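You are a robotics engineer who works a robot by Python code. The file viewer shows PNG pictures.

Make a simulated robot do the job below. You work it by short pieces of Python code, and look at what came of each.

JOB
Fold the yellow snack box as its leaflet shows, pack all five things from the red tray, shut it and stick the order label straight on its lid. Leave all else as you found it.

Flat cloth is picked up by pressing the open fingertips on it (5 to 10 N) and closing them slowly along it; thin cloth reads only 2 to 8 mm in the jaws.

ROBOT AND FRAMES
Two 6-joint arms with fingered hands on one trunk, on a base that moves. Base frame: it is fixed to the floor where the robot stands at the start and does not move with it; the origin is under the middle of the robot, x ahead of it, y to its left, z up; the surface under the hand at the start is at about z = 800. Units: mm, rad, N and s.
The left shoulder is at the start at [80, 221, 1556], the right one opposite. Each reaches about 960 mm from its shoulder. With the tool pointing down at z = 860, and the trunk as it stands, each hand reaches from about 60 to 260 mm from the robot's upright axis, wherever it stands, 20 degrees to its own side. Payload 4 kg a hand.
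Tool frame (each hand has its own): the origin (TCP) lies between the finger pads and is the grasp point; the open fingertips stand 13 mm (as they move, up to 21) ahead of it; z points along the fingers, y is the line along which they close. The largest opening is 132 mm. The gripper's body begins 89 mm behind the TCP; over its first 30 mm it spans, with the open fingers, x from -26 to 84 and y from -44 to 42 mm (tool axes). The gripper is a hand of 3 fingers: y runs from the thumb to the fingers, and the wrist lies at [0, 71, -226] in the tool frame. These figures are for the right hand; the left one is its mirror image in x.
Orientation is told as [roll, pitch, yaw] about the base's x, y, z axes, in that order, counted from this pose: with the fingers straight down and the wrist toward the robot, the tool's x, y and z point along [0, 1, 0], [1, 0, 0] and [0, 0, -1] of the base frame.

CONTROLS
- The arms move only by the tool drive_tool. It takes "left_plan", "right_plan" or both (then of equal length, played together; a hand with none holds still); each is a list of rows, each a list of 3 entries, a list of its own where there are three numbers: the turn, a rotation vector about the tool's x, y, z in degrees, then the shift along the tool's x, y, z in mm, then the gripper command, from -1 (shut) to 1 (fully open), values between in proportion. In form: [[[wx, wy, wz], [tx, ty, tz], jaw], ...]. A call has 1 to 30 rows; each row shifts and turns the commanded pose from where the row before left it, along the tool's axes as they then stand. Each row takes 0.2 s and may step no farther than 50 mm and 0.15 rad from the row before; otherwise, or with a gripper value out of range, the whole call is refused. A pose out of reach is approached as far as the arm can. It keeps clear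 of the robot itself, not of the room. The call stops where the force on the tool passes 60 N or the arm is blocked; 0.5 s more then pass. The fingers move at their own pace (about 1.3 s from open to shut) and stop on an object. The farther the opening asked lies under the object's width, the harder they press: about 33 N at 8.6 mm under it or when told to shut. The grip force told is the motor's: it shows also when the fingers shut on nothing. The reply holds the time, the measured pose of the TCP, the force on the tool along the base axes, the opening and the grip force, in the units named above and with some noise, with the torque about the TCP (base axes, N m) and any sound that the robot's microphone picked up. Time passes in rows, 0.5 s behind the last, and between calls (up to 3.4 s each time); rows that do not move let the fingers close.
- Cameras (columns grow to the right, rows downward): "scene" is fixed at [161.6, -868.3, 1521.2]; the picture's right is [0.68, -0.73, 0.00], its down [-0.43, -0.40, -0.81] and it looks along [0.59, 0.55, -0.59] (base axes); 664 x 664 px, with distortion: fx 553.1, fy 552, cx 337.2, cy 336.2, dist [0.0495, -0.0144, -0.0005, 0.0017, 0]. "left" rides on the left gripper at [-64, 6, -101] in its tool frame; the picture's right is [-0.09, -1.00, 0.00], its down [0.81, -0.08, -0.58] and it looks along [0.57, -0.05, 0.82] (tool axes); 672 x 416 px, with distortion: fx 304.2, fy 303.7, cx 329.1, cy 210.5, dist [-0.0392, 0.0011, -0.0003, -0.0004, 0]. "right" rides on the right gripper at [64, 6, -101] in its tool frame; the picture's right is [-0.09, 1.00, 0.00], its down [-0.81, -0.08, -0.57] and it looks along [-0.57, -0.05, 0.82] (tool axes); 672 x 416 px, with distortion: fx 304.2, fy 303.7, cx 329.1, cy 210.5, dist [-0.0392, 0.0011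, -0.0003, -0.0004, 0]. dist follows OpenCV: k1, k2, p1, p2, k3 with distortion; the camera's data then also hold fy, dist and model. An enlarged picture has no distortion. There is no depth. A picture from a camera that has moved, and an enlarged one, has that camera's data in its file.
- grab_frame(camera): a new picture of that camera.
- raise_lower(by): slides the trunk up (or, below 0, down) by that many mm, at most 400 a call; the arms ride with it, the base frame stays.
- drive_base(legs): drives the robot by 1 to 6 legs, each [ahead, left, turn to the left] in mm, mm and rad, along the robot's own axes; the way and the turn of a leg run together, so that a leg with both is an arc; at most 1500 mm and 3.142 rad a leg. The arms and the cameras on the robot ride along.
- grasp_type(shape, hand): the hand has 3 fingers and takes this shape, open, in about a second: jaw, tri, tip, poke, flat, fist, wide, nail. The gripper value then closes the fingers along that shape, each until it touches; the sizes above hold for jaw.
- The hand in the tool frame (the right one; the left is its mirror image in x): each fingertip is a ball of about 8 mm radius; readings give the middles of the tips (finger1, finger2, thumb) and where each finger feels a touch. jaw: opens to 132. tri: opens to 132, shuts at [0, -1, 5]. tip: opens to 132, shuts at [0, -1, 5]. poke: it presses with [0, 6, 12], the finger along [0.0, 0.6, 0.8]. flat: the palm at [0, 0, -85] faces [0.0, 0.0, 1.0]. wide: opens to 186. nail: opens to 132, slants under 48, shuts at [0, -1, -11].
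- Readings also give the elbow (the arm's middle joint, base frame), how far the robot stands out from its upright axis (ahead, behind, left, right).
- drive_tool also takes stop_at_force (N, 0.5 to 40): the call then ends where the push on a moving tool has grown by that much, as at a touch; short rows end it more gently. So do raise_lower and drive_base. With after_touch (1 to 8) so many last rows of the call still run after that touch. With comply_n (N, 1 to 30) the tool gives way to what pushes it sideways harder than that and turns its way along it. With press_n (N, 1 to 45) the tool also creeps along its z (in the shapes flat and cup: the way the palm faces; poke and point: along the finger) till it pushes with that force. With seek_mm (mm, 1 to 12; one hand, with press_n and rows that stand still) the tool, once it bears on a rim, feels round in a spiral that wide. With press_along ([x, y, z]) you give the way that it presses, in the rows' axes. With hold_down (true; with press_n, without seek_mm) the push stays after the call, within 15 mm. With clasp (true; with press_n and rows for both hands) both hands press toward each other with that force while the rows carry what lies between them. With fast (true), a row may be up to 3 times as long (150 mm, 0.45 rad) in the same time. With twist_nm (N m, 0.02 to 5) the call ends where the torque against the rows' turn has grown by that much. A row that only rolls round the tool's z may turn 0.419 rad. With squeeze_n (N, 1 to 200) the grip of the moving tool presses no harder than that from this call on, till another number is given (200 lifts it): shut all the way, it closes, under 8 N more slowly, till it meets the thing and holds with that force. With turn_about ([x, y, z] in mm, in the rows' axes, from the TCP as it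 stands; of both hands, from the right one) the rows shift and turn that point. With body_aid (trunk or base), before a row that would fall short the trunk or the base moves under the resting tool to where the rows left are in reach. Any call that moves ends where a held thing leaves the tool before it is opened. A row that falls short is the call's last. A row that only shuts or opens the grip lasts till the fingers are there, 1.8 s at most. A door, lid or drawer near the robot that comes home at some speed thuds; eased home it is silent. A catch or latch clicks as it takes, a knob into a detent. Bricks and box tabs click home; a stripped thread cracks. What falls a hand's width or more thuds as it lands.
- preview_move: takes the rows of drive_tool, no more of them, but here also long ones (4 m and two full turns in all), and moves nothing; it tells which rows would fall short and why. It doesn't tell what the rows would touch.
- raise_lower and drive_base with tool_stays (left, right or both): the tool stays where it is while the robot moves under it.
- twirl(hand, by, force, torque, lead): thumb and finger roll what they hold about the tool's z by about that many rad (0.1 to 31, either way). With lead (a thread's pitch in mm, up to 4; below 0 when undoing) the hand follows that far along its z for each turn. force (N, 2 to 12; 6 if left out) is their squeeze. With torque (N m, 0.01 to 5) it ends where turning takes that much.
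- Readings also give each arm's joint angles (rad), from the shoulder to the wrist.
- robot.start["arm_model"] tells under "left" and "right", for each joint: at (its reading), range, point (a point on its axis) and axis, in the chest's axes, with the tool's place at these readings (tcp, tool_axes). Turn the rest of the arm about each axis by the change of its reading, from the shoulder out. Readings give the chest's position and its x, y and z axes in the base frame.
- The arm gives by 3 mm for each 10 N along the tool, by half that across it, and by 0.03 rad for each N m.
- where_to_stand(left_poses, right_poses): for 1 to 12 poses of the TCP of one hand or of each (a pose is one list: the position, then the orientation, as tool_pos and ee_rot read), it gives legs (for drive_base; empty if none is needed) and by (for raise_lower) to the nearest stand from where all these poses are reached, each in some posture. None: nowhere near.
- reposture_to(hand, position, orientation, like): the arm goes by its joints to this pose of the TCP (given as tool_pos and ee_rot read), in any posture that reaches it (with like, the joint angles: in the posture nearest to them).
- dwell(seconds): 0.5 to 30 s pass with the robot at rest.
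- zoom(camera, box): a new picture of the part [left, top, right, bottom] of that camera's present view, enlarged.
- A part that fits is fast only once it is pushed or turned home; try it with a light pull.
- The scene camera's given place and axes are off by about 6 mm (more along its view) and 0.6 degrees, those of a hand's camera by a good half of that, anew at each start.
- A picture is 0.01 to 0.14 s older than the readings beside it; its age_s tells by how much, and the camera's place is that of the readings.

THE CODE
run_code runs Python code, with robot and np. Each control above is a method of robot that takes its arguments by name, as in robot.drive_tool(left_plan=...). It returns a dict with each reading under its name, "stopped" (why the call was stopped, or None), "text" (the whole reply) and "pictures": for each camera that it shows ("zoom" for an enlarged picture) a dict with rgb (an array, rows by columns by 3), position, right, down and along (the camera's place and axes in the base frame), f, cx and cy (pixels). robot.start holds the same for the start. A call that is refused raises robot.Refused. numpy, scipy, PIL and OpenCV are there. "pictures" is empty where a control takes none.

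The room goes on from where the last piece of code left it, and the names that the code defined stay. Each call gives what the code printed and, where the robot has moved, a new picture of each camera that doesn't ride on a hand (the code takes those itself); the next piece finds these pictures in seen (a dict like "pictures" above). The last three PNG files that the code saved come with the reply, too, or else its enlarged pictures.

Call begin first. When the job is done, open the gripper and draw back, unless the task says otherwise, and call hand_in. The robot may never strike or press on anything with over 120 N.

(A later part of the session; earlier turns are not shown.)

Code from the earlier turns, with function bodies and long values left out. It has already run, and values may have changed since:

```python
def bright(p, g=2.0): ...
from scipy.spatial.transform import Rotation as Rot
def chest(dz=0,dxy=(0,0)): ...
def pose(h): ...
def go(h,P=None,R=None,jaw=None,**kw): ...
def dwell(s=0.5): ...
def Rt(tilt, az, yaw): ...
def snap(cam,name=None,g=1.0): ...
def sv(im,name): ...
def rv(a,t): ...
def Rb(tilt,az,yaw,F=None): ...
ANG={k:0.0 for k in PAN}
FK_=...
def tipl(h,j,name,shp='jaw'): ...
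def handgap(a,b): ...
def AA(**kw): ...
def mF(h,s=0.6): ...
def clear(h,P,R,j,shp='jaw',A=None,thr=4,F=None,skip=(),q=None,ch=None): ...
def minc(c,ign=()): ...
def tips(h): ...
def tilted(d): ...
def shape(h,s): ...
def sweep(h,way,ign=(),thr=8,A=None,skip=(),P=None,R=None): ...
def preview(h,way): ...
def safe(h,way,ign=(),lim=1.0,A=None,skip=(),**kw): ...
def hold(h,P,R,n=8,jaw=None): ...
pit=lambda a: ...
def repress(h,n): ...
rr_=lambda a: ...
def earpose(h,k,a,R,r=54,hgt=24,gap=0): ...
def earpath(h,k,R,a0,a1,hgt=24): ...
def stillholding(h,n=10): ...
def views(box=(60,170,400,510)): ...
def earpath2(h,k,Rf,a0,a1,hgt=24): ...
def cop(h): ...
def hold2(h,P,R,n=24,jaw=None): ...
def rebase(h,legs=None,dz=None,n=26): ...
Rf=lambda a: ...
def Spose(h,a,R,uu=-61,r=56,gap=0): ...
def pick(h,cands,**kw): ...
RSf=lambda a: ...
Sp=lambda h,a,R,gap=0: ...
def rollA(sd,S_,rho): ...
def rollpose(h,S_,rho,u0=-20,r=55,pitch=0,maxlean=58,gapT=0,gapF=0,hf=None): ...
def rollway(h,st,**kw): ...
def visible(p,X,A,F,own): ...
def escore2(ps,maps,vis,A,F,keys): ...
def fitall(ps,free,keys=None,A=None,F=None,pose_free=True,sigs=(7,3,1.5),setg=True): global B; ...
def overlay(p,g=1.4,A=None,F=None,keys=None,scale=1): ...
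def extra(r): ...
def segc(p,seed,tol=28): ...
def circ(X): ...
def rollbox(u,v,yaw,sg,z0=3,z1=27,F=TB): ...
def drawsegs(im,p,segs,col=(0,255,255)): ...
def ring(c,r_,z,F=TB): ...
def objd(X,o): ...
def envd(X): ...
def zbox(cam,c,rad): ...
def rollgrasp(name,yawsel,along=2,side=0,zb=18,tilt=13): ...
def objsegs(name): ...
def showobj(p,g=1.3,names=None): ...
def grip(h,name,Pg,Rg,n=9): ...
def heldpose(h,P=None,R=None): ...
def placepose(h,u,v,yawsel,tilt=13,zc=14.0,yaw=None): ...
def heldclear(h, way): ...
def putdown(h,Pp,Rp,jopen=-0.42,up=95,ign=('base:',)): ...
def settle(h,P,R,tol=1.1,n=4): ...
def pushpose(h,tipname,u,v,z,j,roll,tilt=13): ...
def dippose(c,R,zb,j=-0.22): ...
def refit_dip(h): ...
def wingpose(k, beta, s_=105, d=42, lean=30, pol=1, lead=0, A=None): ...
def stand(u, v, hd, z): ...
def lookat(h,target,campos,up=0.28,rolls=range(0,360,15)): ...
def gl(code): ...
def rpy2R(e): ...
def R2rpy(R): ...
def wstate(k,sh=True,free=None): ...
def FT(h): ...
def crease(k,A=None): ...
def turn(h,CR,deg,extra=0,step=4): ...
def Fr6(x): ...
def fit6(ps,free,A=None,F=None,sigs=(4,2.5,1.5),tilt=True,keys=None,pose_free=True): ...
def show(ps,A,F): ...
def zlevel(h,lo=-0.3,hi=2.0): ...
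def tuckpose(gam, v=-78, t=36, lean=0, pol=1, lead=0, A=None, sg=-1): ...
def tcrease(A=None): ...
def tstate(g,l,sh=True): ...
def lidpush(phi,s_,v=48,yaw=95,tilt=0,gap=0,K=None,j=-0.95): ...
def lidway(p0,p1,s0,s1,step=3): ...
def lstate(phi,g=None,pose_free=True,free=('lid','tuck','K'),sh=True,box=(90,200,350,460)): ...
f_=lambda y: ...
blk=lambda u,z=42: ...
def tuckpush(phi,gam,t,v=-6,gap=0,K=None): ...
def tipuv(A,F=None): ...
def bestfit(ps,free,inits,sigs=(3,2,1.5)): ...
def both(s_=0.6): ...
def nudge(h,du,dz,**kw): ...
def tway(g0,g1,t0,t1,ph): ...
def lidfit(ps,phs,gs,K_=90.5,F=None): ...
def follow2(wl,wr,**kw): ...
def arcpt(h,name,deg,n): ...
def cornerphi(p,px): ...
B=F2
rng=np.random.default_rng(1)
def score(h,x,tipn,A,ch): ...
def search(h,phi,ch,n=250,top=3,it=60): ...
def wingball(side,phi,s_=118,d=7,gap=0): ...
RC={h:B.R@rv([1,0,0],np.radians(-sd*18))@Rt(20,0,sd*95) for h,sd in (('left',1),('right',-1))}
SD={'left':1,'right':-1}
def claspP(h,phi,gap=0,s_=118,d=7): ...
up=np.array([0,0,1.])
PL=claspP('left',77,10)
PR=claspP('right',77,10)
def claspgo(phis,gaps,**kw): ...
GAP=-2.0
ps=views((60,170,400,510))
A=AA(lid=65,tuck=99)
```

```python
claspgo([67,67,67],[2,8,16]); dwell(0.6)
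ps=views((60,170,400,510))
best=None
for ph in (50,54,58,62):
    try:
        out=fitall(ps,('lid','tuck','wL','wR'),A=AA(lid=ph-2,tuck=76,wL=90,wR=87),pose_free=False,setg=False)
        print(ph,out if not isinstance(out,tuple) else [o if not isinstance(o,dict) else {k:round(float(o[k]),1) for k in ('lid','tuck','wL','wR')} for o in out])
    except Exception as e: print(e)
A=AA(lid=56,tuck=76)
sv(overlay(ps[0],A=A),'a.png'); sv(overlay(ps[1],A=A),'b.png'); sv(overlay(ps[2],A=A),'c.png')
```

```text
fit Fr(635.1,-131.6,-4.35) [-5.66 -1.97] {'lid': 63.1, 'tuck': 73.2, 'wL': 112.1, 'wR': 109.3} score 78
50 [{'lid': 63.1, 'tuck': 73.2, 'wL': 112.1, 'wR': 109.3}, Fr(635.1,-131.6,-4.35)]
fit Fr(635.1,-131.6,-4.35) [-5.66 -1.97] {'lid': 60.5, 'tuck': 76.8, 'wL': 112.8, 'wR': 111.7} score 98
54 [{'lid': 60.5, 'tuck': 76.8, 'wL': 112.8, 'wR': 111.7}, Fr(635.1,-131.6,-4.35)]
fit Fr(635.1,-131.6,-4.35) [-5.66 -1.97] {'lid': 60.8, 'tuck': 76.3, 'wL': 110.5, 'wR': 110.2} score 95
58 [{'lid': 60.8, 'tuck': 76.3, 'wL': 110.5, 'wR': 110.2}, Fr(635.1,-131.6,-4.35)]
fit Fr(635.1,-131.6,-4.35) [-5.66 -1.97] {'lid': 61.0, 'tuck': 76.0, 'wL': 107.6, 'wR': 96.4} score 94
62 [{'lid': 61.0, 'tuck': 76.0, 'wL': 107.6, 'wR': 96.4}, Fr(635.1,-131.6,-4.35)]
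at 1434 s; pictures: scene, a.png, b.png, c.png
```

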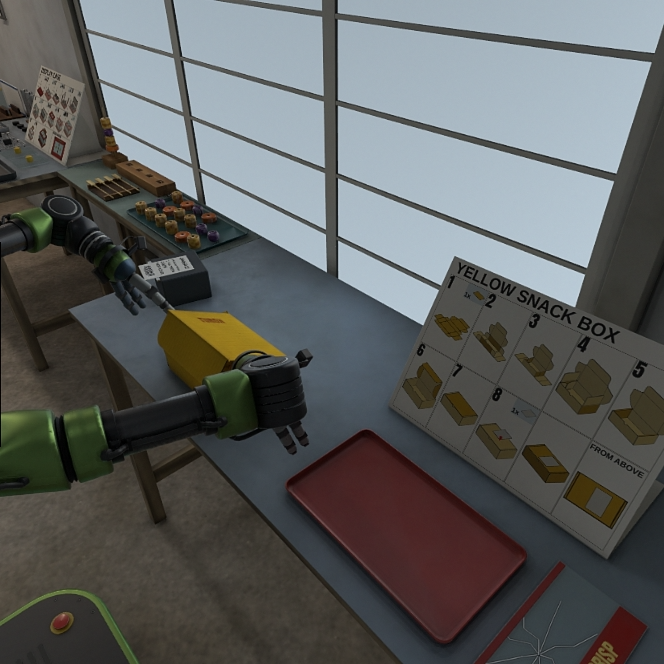

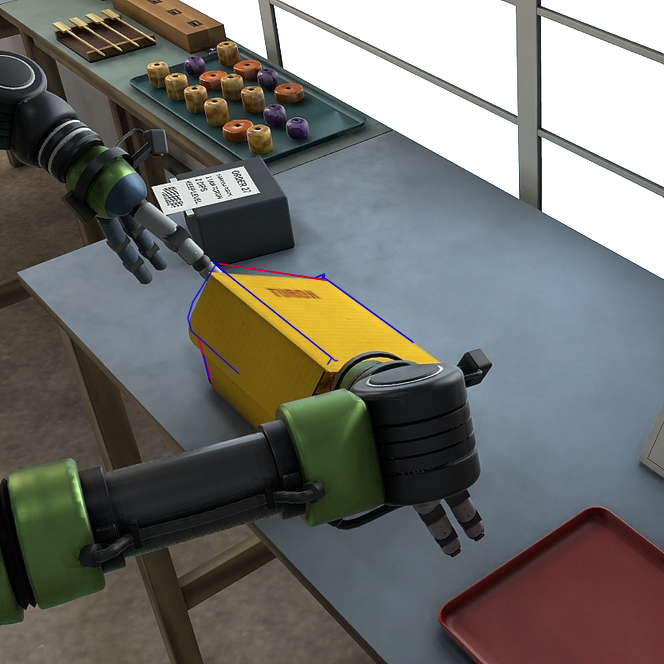

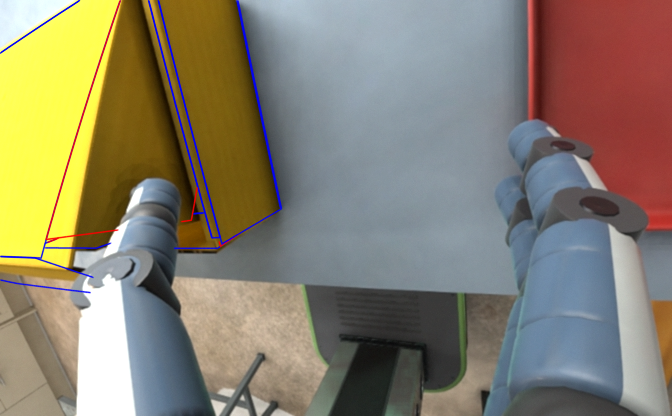

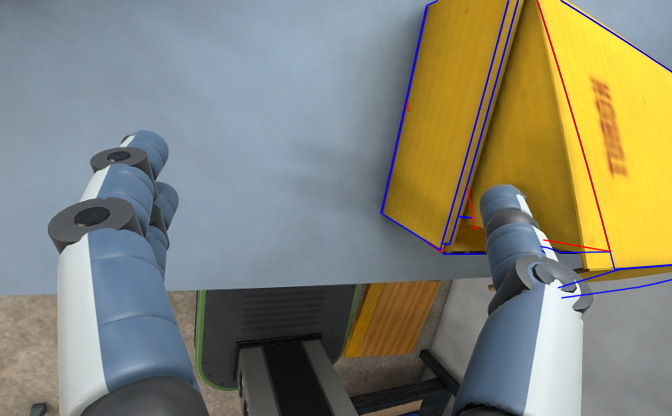

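```python
ANG.update(lid=60.7,tuck=76.5,K=92)
def claspP(h,phi,gap=0,s_=118,d=6): return wingball(SD[h],phi,s_,d,gap)[0]-RC[h]@tipl(h,1.0,'th')
claspgo([65,63,62.7,62.7,62.7],[16,14,8,4,2]); print(both())
for g in (0.5,-1,-2,-2.8,-3.5):
    claspgo([62.7],[g]); fr,fl=both(); print(g,fr,fl); GAP=g
    if (fl[1]-fr[1])/2>3.6: break
for a,b in ((62.7,55),(55,45)):
    claspgo(list(np.linspace(a,b,7)[1:]),GAP); fr,fl=both(); print(b,fr,fl,fr+fl)
ps=views((60,170,400,510)); A=AA(lid=43)
sv(overlay(ps[0],A=A),'a.png'); sv(overlay(ps[1],A=A),'b.png'); sv(overlay(ps[2],A=A),'c.png')
```

```text
(array([ 0., -0., -0.]), array([ 0.1,  0.2, -0.1]))
0.5 [ 0.5 -0.9  0.1] [-0.6  1.7  0.2]
-1 [-0.7 -2.5  0.9] [ 0.3  2.5 -0.5]
-2 [-0.1 -3.2  0.4] [0.1 3.5 0.1]
-2.8 [ 0.4 -2.7 -0.2] [-0.4  3.5  0.2]
-3.5 [-0.2 -3.2  0.3] [-0.7  3.  -0. ]
55 [-0.1 -4.2 -0.2] [ 0.4  3.4 -0.2] [ 0.3 -0.8 -0.4]
45 [ 0.2 -4.5 -1. ] [-0.4  4.2 -0.4] [-0.2 -0.3 -1.4]
at 1447 s; pictures: scene, a.png, b.png, c.png
```

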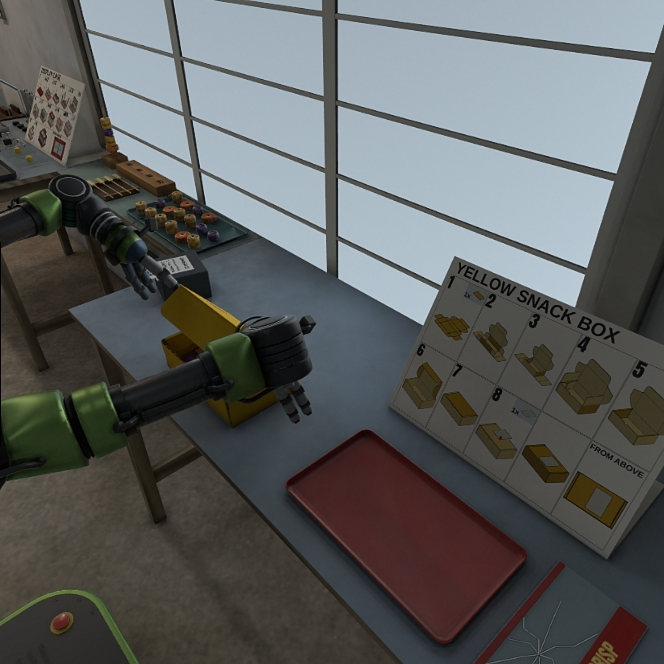

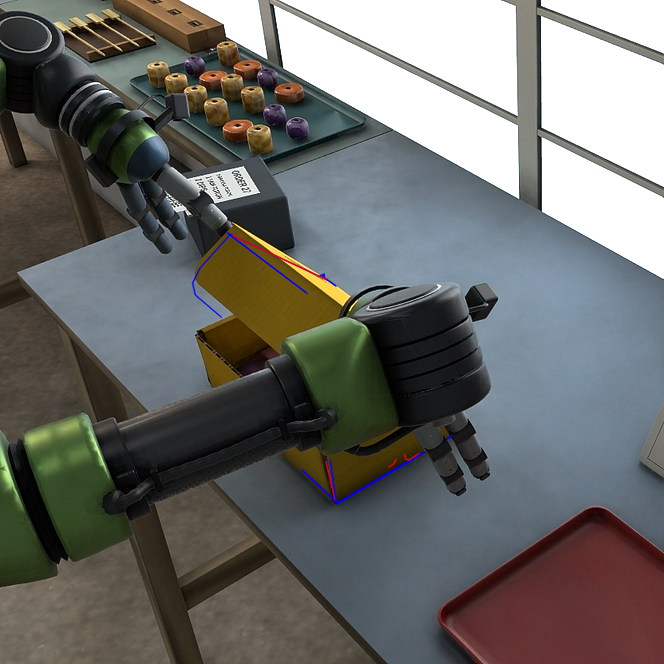

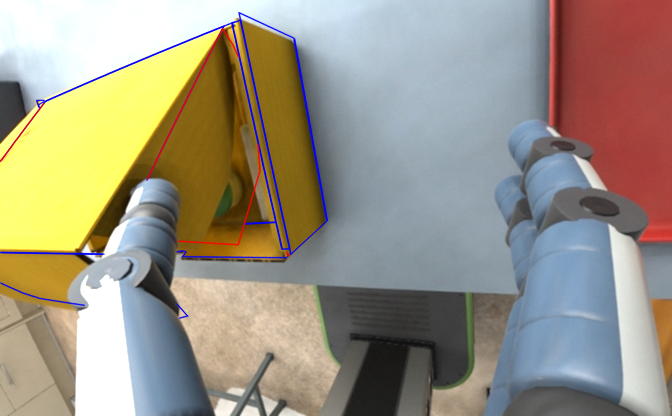

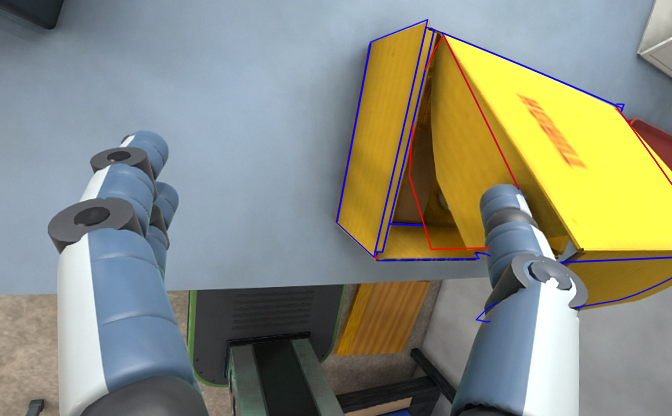

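```python
GAP=-2.8
for a,b in ((45,33),(33,22)):
    claspgo(list(np.linspace(a,b,7)[1:]),GAP); fr,fl=both(0.5); print(b,fr,fl,fr+fl)
ps=views((60,170,400,510)); A=AA(lid=20)
sv(overlay(ps[0],A=A),'a.png'); sv(overlay(ps[1],A=A),'b.png'); sv(overlay(ps[2],A=A),'c.png')
```

```text
33 [ 0.  -3.  -0.5] [ 0.1  3.3 -1.2] [ 0.1  0.3 -1.7]
22 [-0.6 -2.1 -1. ] [-0.8  2.7 -0.4] [-1.4  0.6 -1.4]
at 1452 s; pictures: scene, a.png, b.png, c.png
```

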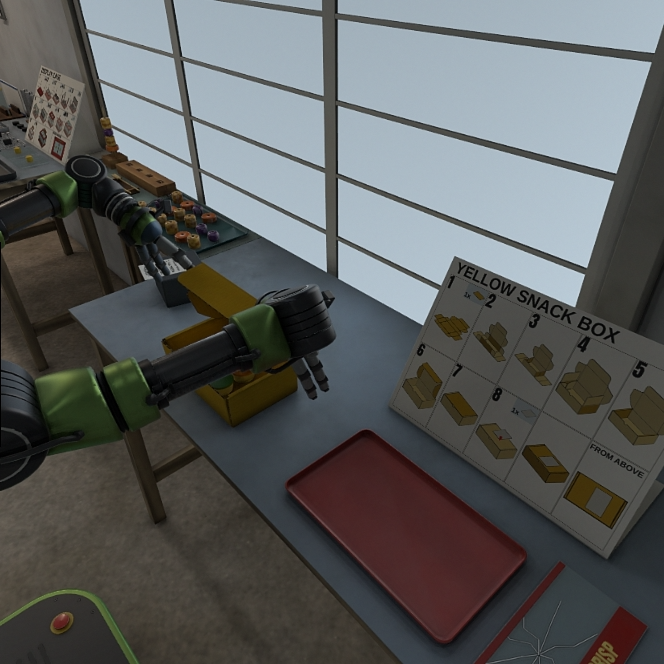

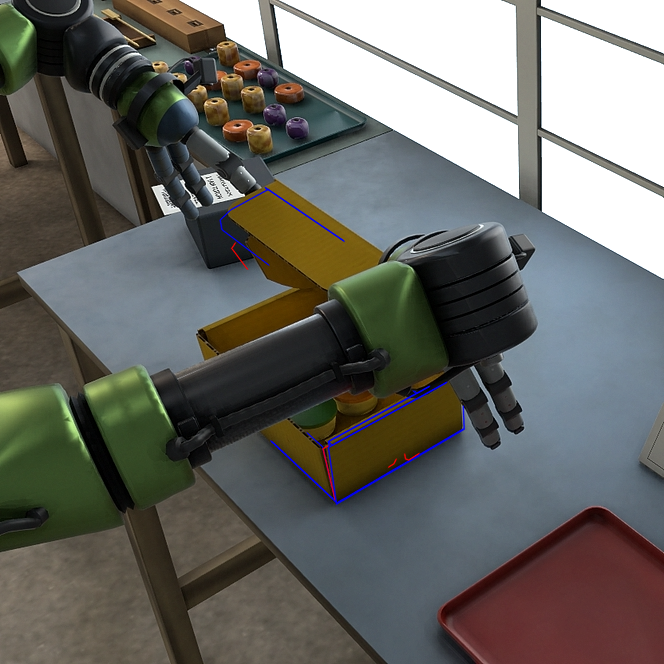

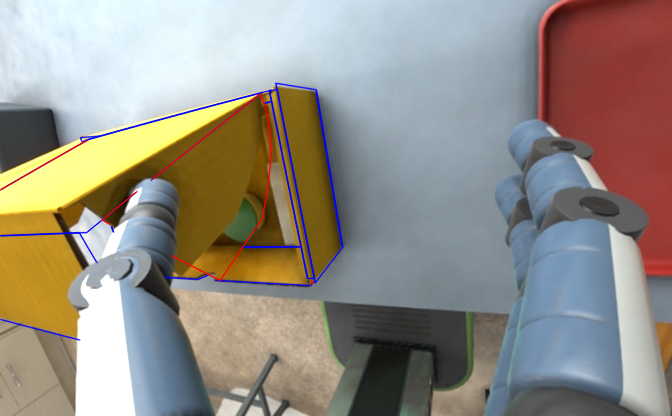

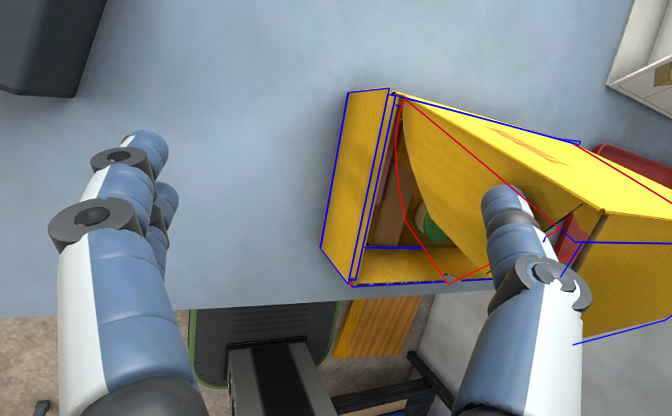

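```python
for a,b in ((22,30),(30,37)):
    claspgo(list(np.linspace(a,b,5)[1:]),GAP); fr,fl=both(0.5); print(b,fr,fl,fr+fl)
claspgo([37]*6,[-1,1,3,6,12,20]); dwell(0.8)
ps=views((60,170,400,510))
outs=[]
for ph in (30,36,42):
    outs.append(fitall(ps,('lid','tuck','wL','wR'),A=AA(lid=ph-2,tuck=76,wL=92,wR=89),pose_free=False,setg=False))
A=outs[1][0]
sv(overlay(ps[0],A=A),'a.png'); sv(overlay(ps[1],A=A),'b.png'); sv(overlay(ps[2],A=A),'c.png')
```

```text
30 [-0.6 -1.4  0.6] [-0.   2.5  0.1] [-0.6  1.1  0.7]
37 [-0.9 -1.3  0.2] [-0.4  2.6  0.4] [-1.3  1.3  0.6]
fit Fr(635.1,-131.6,-4.35) [-5.66 -1.97] {'lid': 29.9, 'tuck': 78.3, 'wL': 90.9, 'wR': 89.6} score 189
fit Fr(635.1,-131.6,-4.35) [-5.66 -1.97] {'lid': 30.2, 'tuck': 78.1, 'wL': 91.7, 'wR': 80.5} score 187
fit Fr(635.1,-131.6,-4.35) [-5.66 -1.97] {'lid': 30.0, 'tuck': 78.2, 'wL': 91.5, 'wR': 80.1} score 187
at 1458 s; pictures: scene, a.png, b.png, c.png
```

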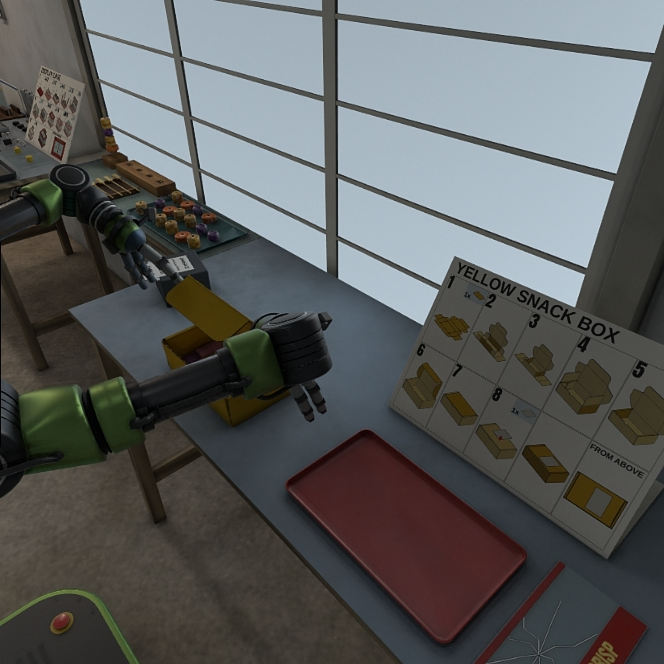

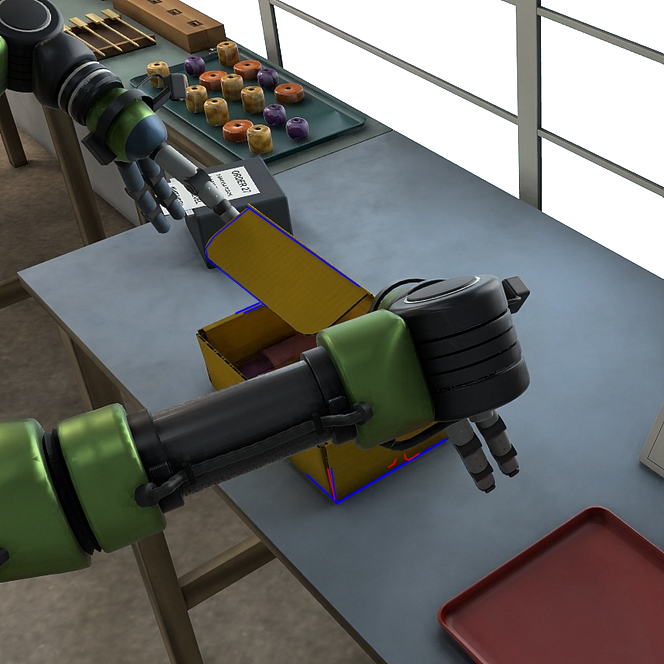

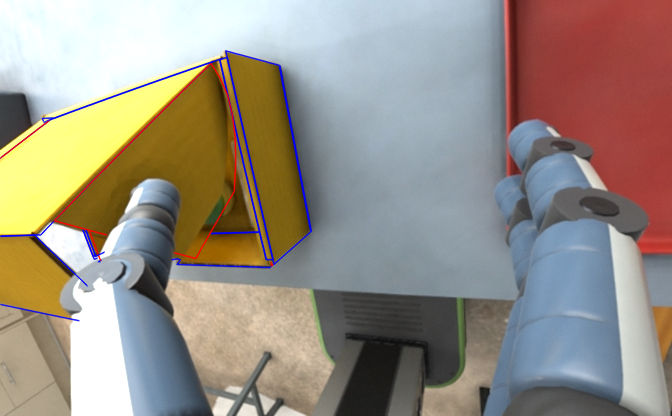

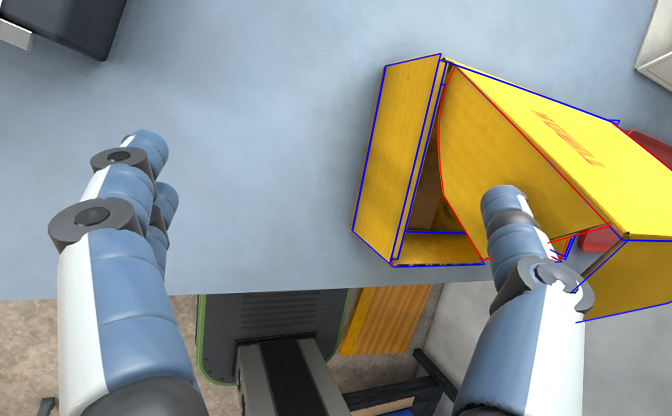

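```python
ANG.update(lid=30,tuck=78.2,wL=91.3,wR=89.6)
def search2(h,n=400,top=6,it=80):
    A=dict(ANG); res=[]; ch=chest()
    for i in range(n):
        x=np.array([rng.uniform(15,55),rng.uniform(-60,40),rng.uniform(50,130),rng.uniform(-0.95,1),rng.uniform(-4,6)]); t=rng.choice(['f1','f2','th'])
        res.append((score(h,x,t,A,ch)[0],x,t))
    res.sort(key=lambda r:-r[0]); out=[]
    for s,x,t in res[:top]:
        for i in range(it):
            x2=x+rng.normal(size=5)*[4,8,8,0.15,0]*(1 if i<it/2 else 0.5); s2,_=score(h,x2,t,A,ch)
            if s2>s: s,x=s2,x2
        out.append((round(s,1),x.round(2),str(t),score(h,x,t,A,ch)[1]))
    return sorted(out,key=lambda r:-r[0])
for r in search2('left'): print(r)
safe('right',[(pose('right')[0]+B.R@np.array([-30,-25,20]),None,1.0),(B.w([-200,-190,190]),None,1.0)],lim=3)
c=lookat('right',B.w([0,70,25]),B.w([-190,-10,215]))
print(len(c)); pick('right',c[:6],lim=6)
p=snap('right'); sv(showobj(dict(p,rgb=overlay(p,1.0)),1.2),'a.png')
z=zbox('right',B.w([0,70,25]),90); sv(bright(z,1.6),'b.png')
```

```text
(12, array([ 43.82,  36.87, 127.64,   0.9 ,   2.79]), 'th', ((15.1, 'IL:thTIP'), np.float64(0.47)))
(12, array([ 45.59,  32.89, 113.62,   0.98,  -2.27]), 'th', ((12.7, 'tuck:cam'), np.float64(1.05)))
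(12, array([ 44.48,  28.59, 113.72,   1.16,   0.01]), 'th', ((14.8, 'F:thp'), np.float64(1.04)))
(12, array([ 43.18,  18.88, 106.3 ,   0.78,   4.99]), 'th', ((13.7, 'IL:thp'), np.float64(1.08)))
(12, array([47.47, -2.01, 87.57,  0.02, -0.62]), 'th', ((13.8, 'SL:body'), np.float64(1.04)))
(12.0, array([ 42.7 , -15.75,  81.12,  -0.26,  -2.89]), 'th', ((12.0, 'table:f2TIP'), np.float64(0.94)))
  R [ 421.1 -308.3  991. ] [ 18.6  19.9 -99.3] F [-0.3  0.3 -1.1] w 130.6 g 0.1 q [ 0.41 -0.35  0.    2.12  1.1  -1.7   1.39]
4
  R [506.8 -90.9 919.6] [ 63.5  16.8 -90.1] F [-0.1 -0.7  0.7] w 130.6 g 0.0 q [-0.65 -0.31  0.    1.58  2.15 -0.28 -0.11]
at 1462 s; pictures: scene, a.png, b.png
```

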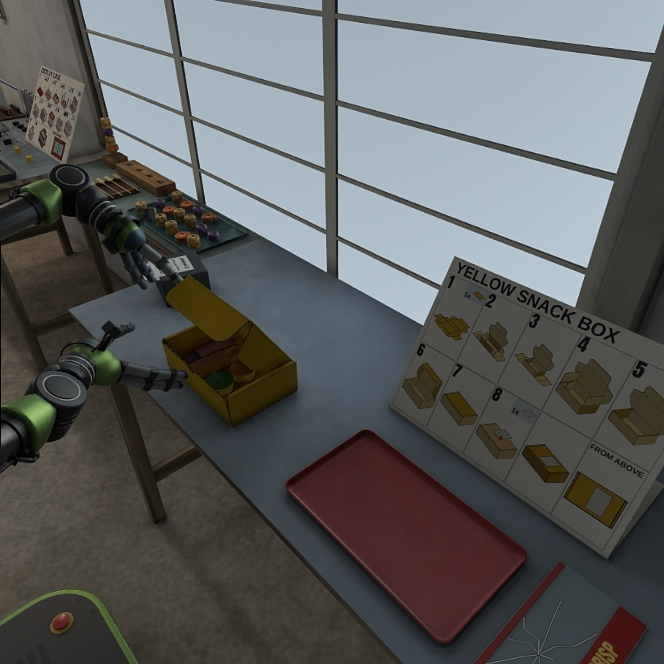

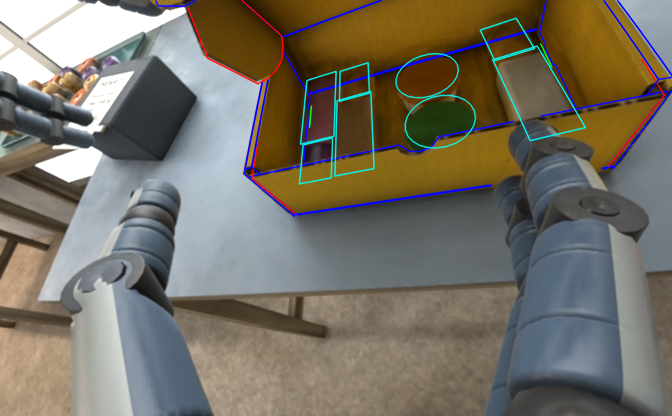

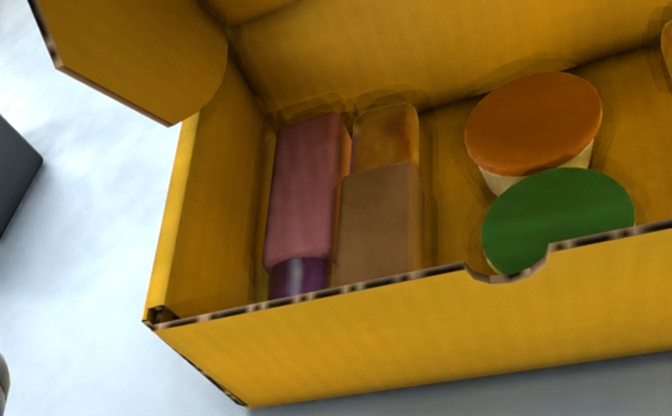

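```python
RP=Rb(46,-2,88); JP=0.05
def pinkP(u,v,z): return B.w([u,v,z])-RP@tipl('left',JP,'th')
print(clear('left',pinkP(2,88,34),RP,JP,thr=15)); print(clear('left',pinkP(2,76,34),RP,JP,thr=15))
Pr,Rr=pose('right')
c=lookat('right',B.w([5,60,25]),B.w([-190,-75,205])); print(len(c))
for w in c:
    print(handgap((pinkP(-70,88,110),RP,JP,'jaw'),(w[0][0],w[0][1],1.0,'jaw')),handgap((pinkP(2,76,34),RP,JP,'jaw'),(w[0][0],w[0][1],1.0,'jaw')))
pick('right',c[:6],lim=6)
Pl,Rl=pose('left')
way=[(Pl+B.R@np.array([-30,15,0]),Rl,1.0),(pinkP(-110,110,150),RP,JP),(pinkP(-60,88,112),RP,JP),(pinkP(-15,88,62),RP,JP),(pinkP(2,88,44),RP,JP)]
print(sweep('left',way,thr=12))
safe('left',way,lim=5)
settle('left',pinkP(2,88,44),RP)
p=snap('right'); sv(showobj(dict(p,rgb=overlay(p,1.0)),1.2),'a.png')
z=zbox('right',B.w([0,70,25]),90); sv(showobj(z,1.6),'b.png'); sv(showobj(snap('left'),1.4),'c.png')
```

```text
{'pink:thd': 2.6, 'pink:thTIP': 0.5, 'brown:thd': 13.9, 'brown:thTIP': 13.8, 'SL:body': 14.4, 'TL:thp': 13.6, 'TL:body': 14.6, 'IL:thp': 13.7, 'IL:thTIP': 14.1, 'wL:cam': 14.5}
{'pink:thd': 2.6, 'pink:thTIP': 0.5, 'brown:thd': 5.2, 'brown:thTIP': 4.2, 'F:body': 13.0, 'tuck:cam': 7.4, 'SL:body': 13.0, 'TL:body': 13.0, 'IL:body': 14.2, 'wL:body': 12.6, 'wL:cam': 3.3}
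7
(np.float64(21.0), 'thp', 'thTIP') (np.float64(40.6), 'body', 'thTIP')
(np.float64(36.2), 'thp', 'thTIP') (np.float64(48.5), 'body', 'thTIP')
(np.float64(15.5), 'thp', 'thTIP') (np.float64(39.5), 'body', 'thTIP')
(np.float64(54.7), 'thp', 'thTIP') (np.float64(61.3), 'body', 'thTIP')
(np.float64(72.7), 'thm', 'thTIP') (np.float64(76.8), 'body', 'thTIP')
(np.float64(43.9), 'thm', 'f1TIP') (np.float64(63.6), 'body', 'f1TIP')
(np.float64(31.5), 'thp', 'f1TIP') (np.float64(54.3), 'body', 'f1TIP')
  R [ 501.3 -135.3  918.7] [ 65.7  26.8 -83.8] F [-0.1  0.1 -1. ] w 130.6 g 0.0 q [-0.35 -0.35  0.    1.53  2.06 -0.74  0.01]
({'pink:thTIP': 10.5}, (np.float64(22.0), 'thm', 'thTIP'))
  L [646.2   1.7 846.1] [-45.7   0.3  84. ] F [0.4 0.1 0.3] w 68.4 g 0.1 q [-0.02 -0.02  0.    1.35  1.04 -0.85  0.73]
settled [ 0.9 -0.   0. ]
at 1468 s; pictures: scene, a.png, b.png, c.png
```

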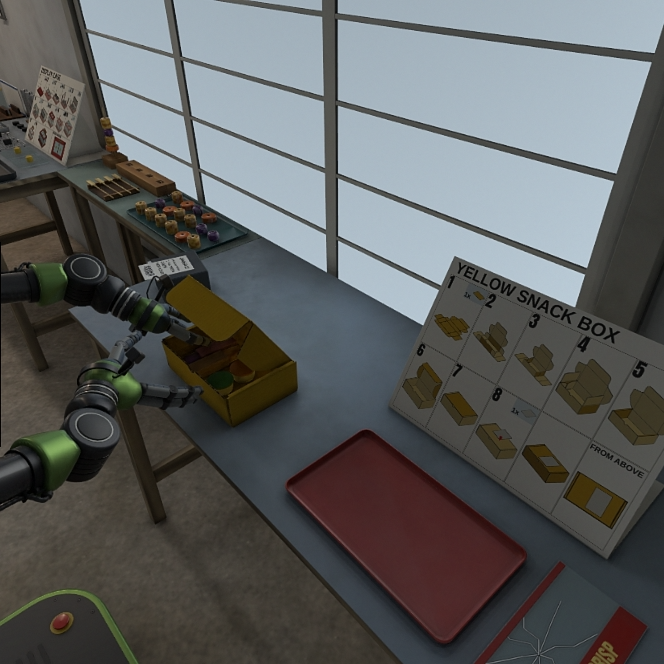

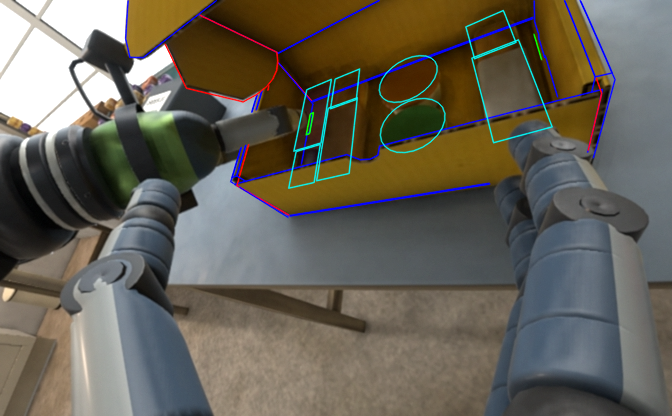

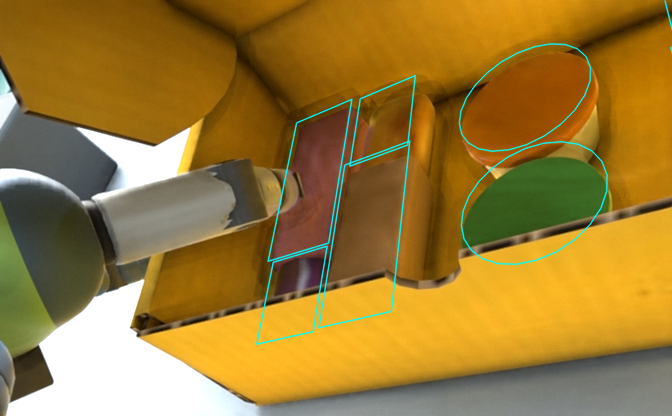

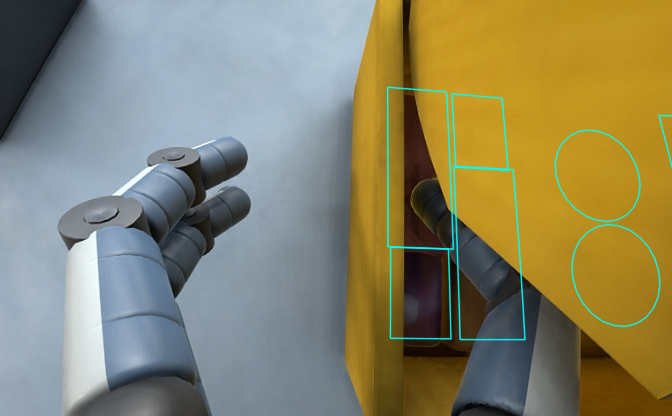

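```python
z0=zbox('right',B.w([0,70,25]),70); 
f0=mF('left')[0]; print(f0)
go('left',pinkP(2,88,37),RP,step=3,quiet=True,keep=True)
for z in np.arange(35.5,28,-0.8):
    go('left',pinkP(2,88,z),RP,quiet=True,keep=True); f,t=mF('left',0.5); print(round(z,1),(f-f0).round(1),t[:120]); ZP=z
    if f[2]-f0[2]>3.2: break
for v in (85,82,79):
    go('left',pinkP(2,v,ZP),RP,step=1,quiet=True,keep=True); f,t=mF('left',0.5); print(v,(f-f0).round(1),B.b(pose('left')[0]+pose('left')[1]@tipl('left',JP,'th')).round(1))
z1=zbox('right',B.w([0,70,25]),70); sv(showobj(z0,1.7),'a.png'); sv(showobj(z1,1.7),'b.png'); sv(showobj(snap('left'),1.6),'c.png')
```

```text
[-0.26  0.01  0.15]
35.5 [0.  0.8 4.7] left_touch: [-, -, [4.3, -48.2, 14.3]]
85 [0.1 0.7 2.8] [ 1.5 83.4 36.9]
82 [0.3 1.1 4.3] [ 2.6 81.3 36.6]
79 [0.2 0.8 4. ] [ 1.8 79.  36.2]
at 1476 s; pictures: scene, a.png, b.png, c.png
```

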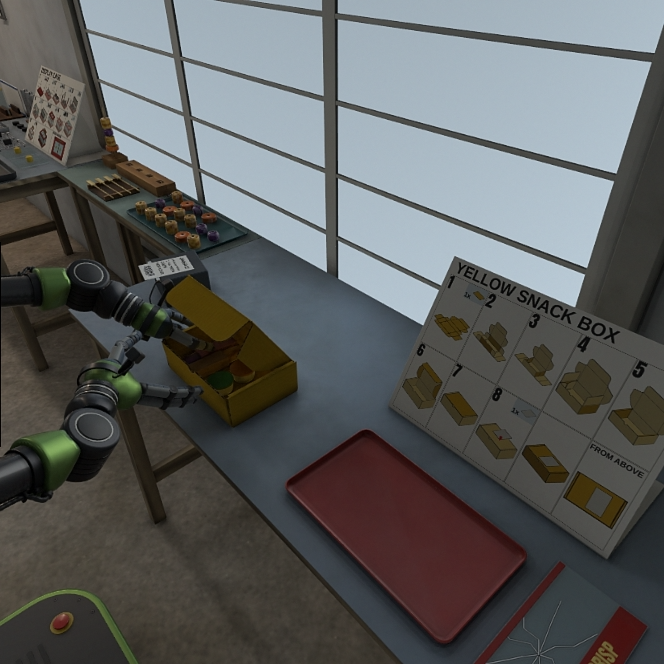

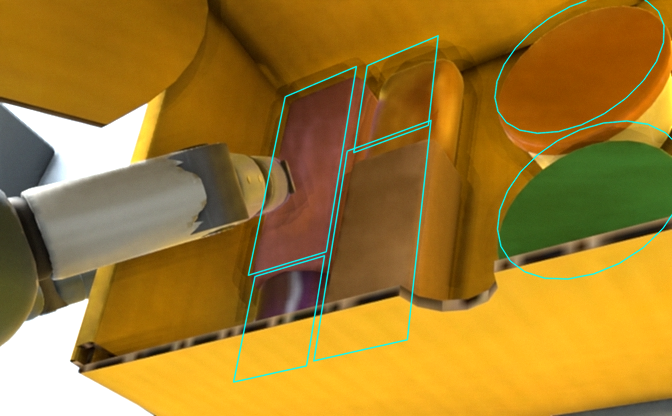

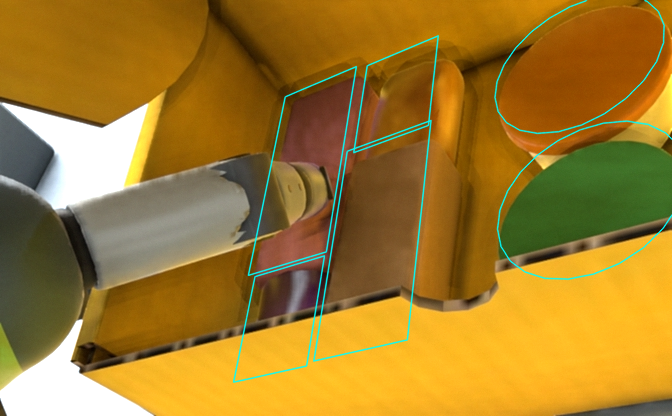

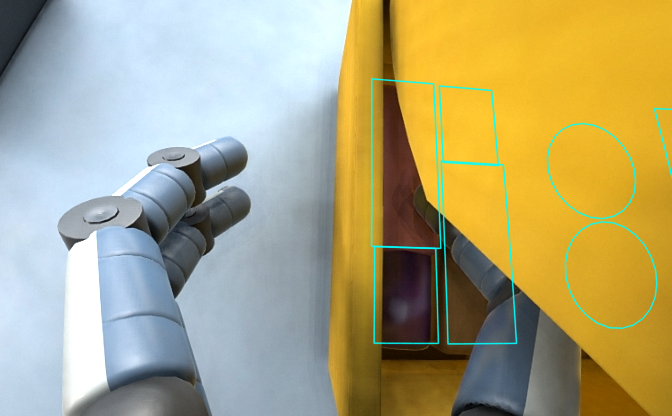

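```python
print(tips('left')); print(FK_['jaw'])
go('left',pinkP(2,84,48),RP,step=4,quiet=True)
res=[]
for j in (0.6,0.8,1.0):
  for tl in (38,42,46):
    for az in (0,10,20,30):
      for yw in (85,95,105,115):
        R=Rb(tl,az,yw); n=R.T@np.array([0,0,-1.])
        if n[1]<0.0: continue
        cl=[]
        for v in (89,76):
            P=B.w([2,v,35])-R@tipl('left',j,'th'); cl.append(minc(clear('left',P,R,j,thr=25),ign=('pink:thTIP','pink:thd','brown:thTIP','brown:thd')))
        res.append((min(cl),j,tl,az,yw,n.round(2)))
res.sort(key=lambda r:-min(r[0][0],10)-20*r[5][1])
for r in res[:12]: print(r)
```

```text
[[ 14.79 165.32  43.96]
 [ -3.1  165.9   26.62]
 [  1.83  78.5   35.6 ]]
([-1, -0.95, -0.6, -0.3, 0, 0.3, 1], [[(37, -40), (21, -8), (1, 2)], [(39, -41), (25, -8), (8, 4)], [(47, -43), (35, -10), (20, 5)], [(52, -45), (45, -12), (31, 5.5)], [(56, -47), (52, -13), (41, 5)], [(58, -48), (58, -14), (50, 5)], [(60, -49), (71, -16), (74, 5)]], [[(-38, -38), (-12, -15), (3, -1)], [(-44, -40), (-23, -13), (-10, 4)], [(-51, -43), (-32, -14), (-21, 4)], [(-56, -45), (-42, -14), (-32, 4)], [(-60, -47), (-50, -14), (-42, 4)], [(-61, -47), (-56, -14), (-51, 4)], [(-60, -47), (-70, -14), (-75, 4)]])
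((10.7, 'IL:thp'), 0.6, 42, 10, 105, array([0.67, 0.06, 0.74]))
((11.2, 'table:f2TIP'), 0.6, 42, 20, 115, array([0.67, 0.06, 0.74]))
((10.1, 'table:f2TIP'), 0.6, 46, 20, 115, array([0.72, 0.06, 0.69]))
((10.4, 'table:f2TIP'), 0.8, 42, 20, 115, array([0.67, 0.06, 0.74]))
((11.4, 'wL:body'), 0.6, 38, 10, 105, array([0.61, 0.05, 0.79]))
((12.3, 'table:f2TIP'), 0.6, 38, 20, 115, array([0.61, 0.05, 0.79]))
((11.6, 'table:f2TIP'), 0.8, 38, 20, 115, array([0.61, 0.05, 0.79]))
((9.2, 'table:f2TIP'), 0.8, 46, 20, 115, array([0.72, 0.06, 0.69]))
((8.9, 'IL:thp'), 0.6, 46, 10, 105, array([0.72, 0.06, 0.69]))
((7.3, 'IL:thp'), 1.0, 38, 20, 115, array([0.61, 0.05, 0.79]))
((6.6, 'IL:thp'), 1.0, 42, 20, 115, array([0.67, 0.06, 0.74]))
((6.6, 'IL:thp'), 0.6, 38, 0, 95, array([0.61, 0.05, 0.79]))
at 1477 s; pictures: scene
```

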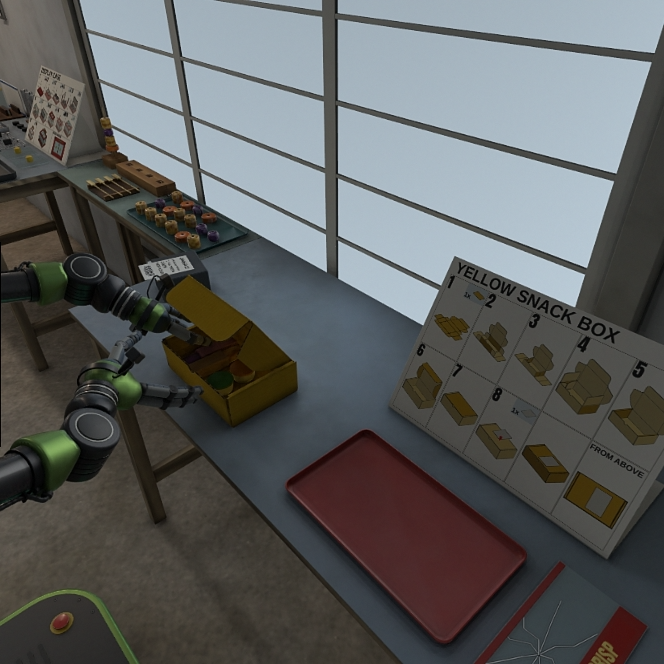

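```python
res=[]
j=1.0
for tl in (38,41,44,47):
    for az in (20,25,30,35):
      for dy in (90,92,94):
        R=Rb(tl,az,az+dy); n=R.T@np.array([0,0,-1.]); cl=[]
        for v in (90,77):
            P=B.w([2,v,34])-R@tipl('left',j,'th'); cl.append(minc(clear('left',P,R,j,thr=25),ign=('pink:thTIP','pink:thd','brown:thTIP','brown:thd')))
        res.append((min(cl),tl,az,az+dy,n.round(2),round(float(n@[4.3,-10,5.2]),1),handgap((P,R,1.0,'jaw'),(*pose('right'),1.0,'jaw'))[0]))
res.sort(key=lambda r:-min(r[0][0],9)+r[5])
for r in res[:10]: print(r)
```

```text
((9.2, 'IL:thp'), 44, 25, 119, array([0.69, 0.05, 0.72]), 6.2, np.float64(10.5))
((9.7, 'table:f2TIP'), 44, 30, 124, array([0.69, 0.05, 0.72]), 6.2, np.float64(-2.2))
((9.7, 'table:f2TIP'), 44, 35, 129, array([0.69, 0.05, 0.72]), 6.2, np.float64(-14.8))
((9.3, 'IL:thp'), 38, 25, 119, array([0.61, 0.04, 0.79]), 6.3, np.float64(16.9))
((11.4, 'table:f2TIP'), 38, 30, 124, array([0.61, 0.04, 0.79]), 6.3, np.float64(4.8))
((11.4, 'table:f2TIP'), 38, 35, 129, array([0.61, 0.04, 0.79]), 6.3, np.float64(-7.3))
((9.2, 'IL:thp'), 41, 25, 119, array([0.65, 0.05, 0.75]), 6.3, np.float64(13.1))
((10.6, 'table:f2TIP'), 41, 30, 124, array([0.65, 0.05, 0.75]), 6.3, np.float64(0.6))
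((10.6, 'table:f2TIP'), 41, 35, 129, array([0.65, 0.05, 0.75]), 6.3, np.float64(-12.0))
((9.3, 'IL:thp'), 38, 25, 117, array([0.62, 0.02, 0.79]), 6.5, np.float64(18.7))
at 1477 s; pictures: none, as the robot has not moved
```

```python
Pr,Rr=pose('right'); safe('right',[(Pr+B.R@np.array([-12,-42,0]),Rr,1.0)],lim=5)
R_old,J_old=RP,JP; RP=Rb(41,25,119); JP=1.0
from scipy.spatial.transform import Slerp
sl=Slerp([0,1],Rot.from_matrix([R_old,RP])); way=[]
for t in np.linspace(0,1,9):
    R=sl(t).as_matrix(); j=J_old+(JP-J_old)*t; way.append((B.w([-8,82,58])-R@tipl('left',j,'th'),R,j))
way.append((pinkP(2,89,44),RP,JP))
print(sweep('left',way,thr=12)); safe('left',way,lim=4,step=10)
settle('left',pinkP(2,89,42),RP); print(tips('left'))
z0=zbox('right',B.w([0,70,25]),70); 
f0=mF('left')[0]; print(f0)
go('left',pinkP(2,89,37),RP,step=3,quiet=True,keep=True)
for z in np.arange(36,30,-0.7):
    go('left',pinkP(2,89,z),RP,quiet=True,keep=True); f,t=mF('left',0.5); print(round(z,1),(f-f0).round(1),t[:120]); ZP=z
    if f[2]-f0[2]>3.0: break
for v in (86,83,80):
    go('left',pinkP(2,v,ZP),RP,step=1,quiet=True,keep=True); f,t=mF('left',0.5); print(v,(f-f0).round(1),B.b(pose('left')[0]+pose('left')[1]@tipl('left',JP,'th')).round(1),t)
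z1=zbox('right',B.w([0,70,25]),70); sv(showobj(z0,1.7),'a.png'); sv(showobj(z1,1.7),'b.png'); sv(showobj(snap('left'),1.6),'c.png')
```

```text
R [ 487.1 -176.8  917.8] [ 65.7  26.7 -83.9] F [-0.3 -0.7  0.4] w 130.6 g 0.1 q [-0.16 -0.4   0.    1.56  1.93 -0.91  0.08]
({'pink:thTIP': 10.5}, (np.float64(56.2), 'body', 'thTIP'))
  L [609.7  24.8 843.8] [-41.2   2.8 113.5] F [-0.4 -0.1 -0.3] w 131.7 g 0.0 q [-0.19 -0.13  0.    1.48  0.52 -0.41  1.62]
settled [-0.7  0.5  0.1]
[[-60.19 225.54  43.41]
 [-75.62 216.83  26.43]
 [  1.58  89.55  41.68]]
[ 0.14 -0.13 -0.21]
36.0 [-0.2  0.   0.2] 
35.3 [-0.2 -0.3  0.6] 
34.6 [-0.2  0.2 -0.1] 
33.9 [0.  0.1 0.1] 
33.2 [0.3 0.4 1.5] left_touch: [-, -, [4.2, -76.0, 9.1]]
32.5 [-0.4 -0.   1.6] left_touch: [-, -, [5.3, -75.4, 9.7]]
31.8 [-0.   0.1  3.3] left_touch: [-, -, [5.0, -75.8, 9.1]]
86 [-0.5  1.3  3.4] [ 3.5 86.9 34.1] left_touch: [-, -, [5.3, -74.8, 10.5]]
83 [-0.4  1.7  4. ] [ 3.5 82.  33.9] left_touch: [-, -, [5.1, -76.9, 9.4]]
80 [0.7 0.9 3.1] [ 2.4 79.6 34.1] left_touch: [-, -, [5.3, -76.2, 10.1]]
at 1496 s; pictures: scene, a.png, b.png, c.png
```

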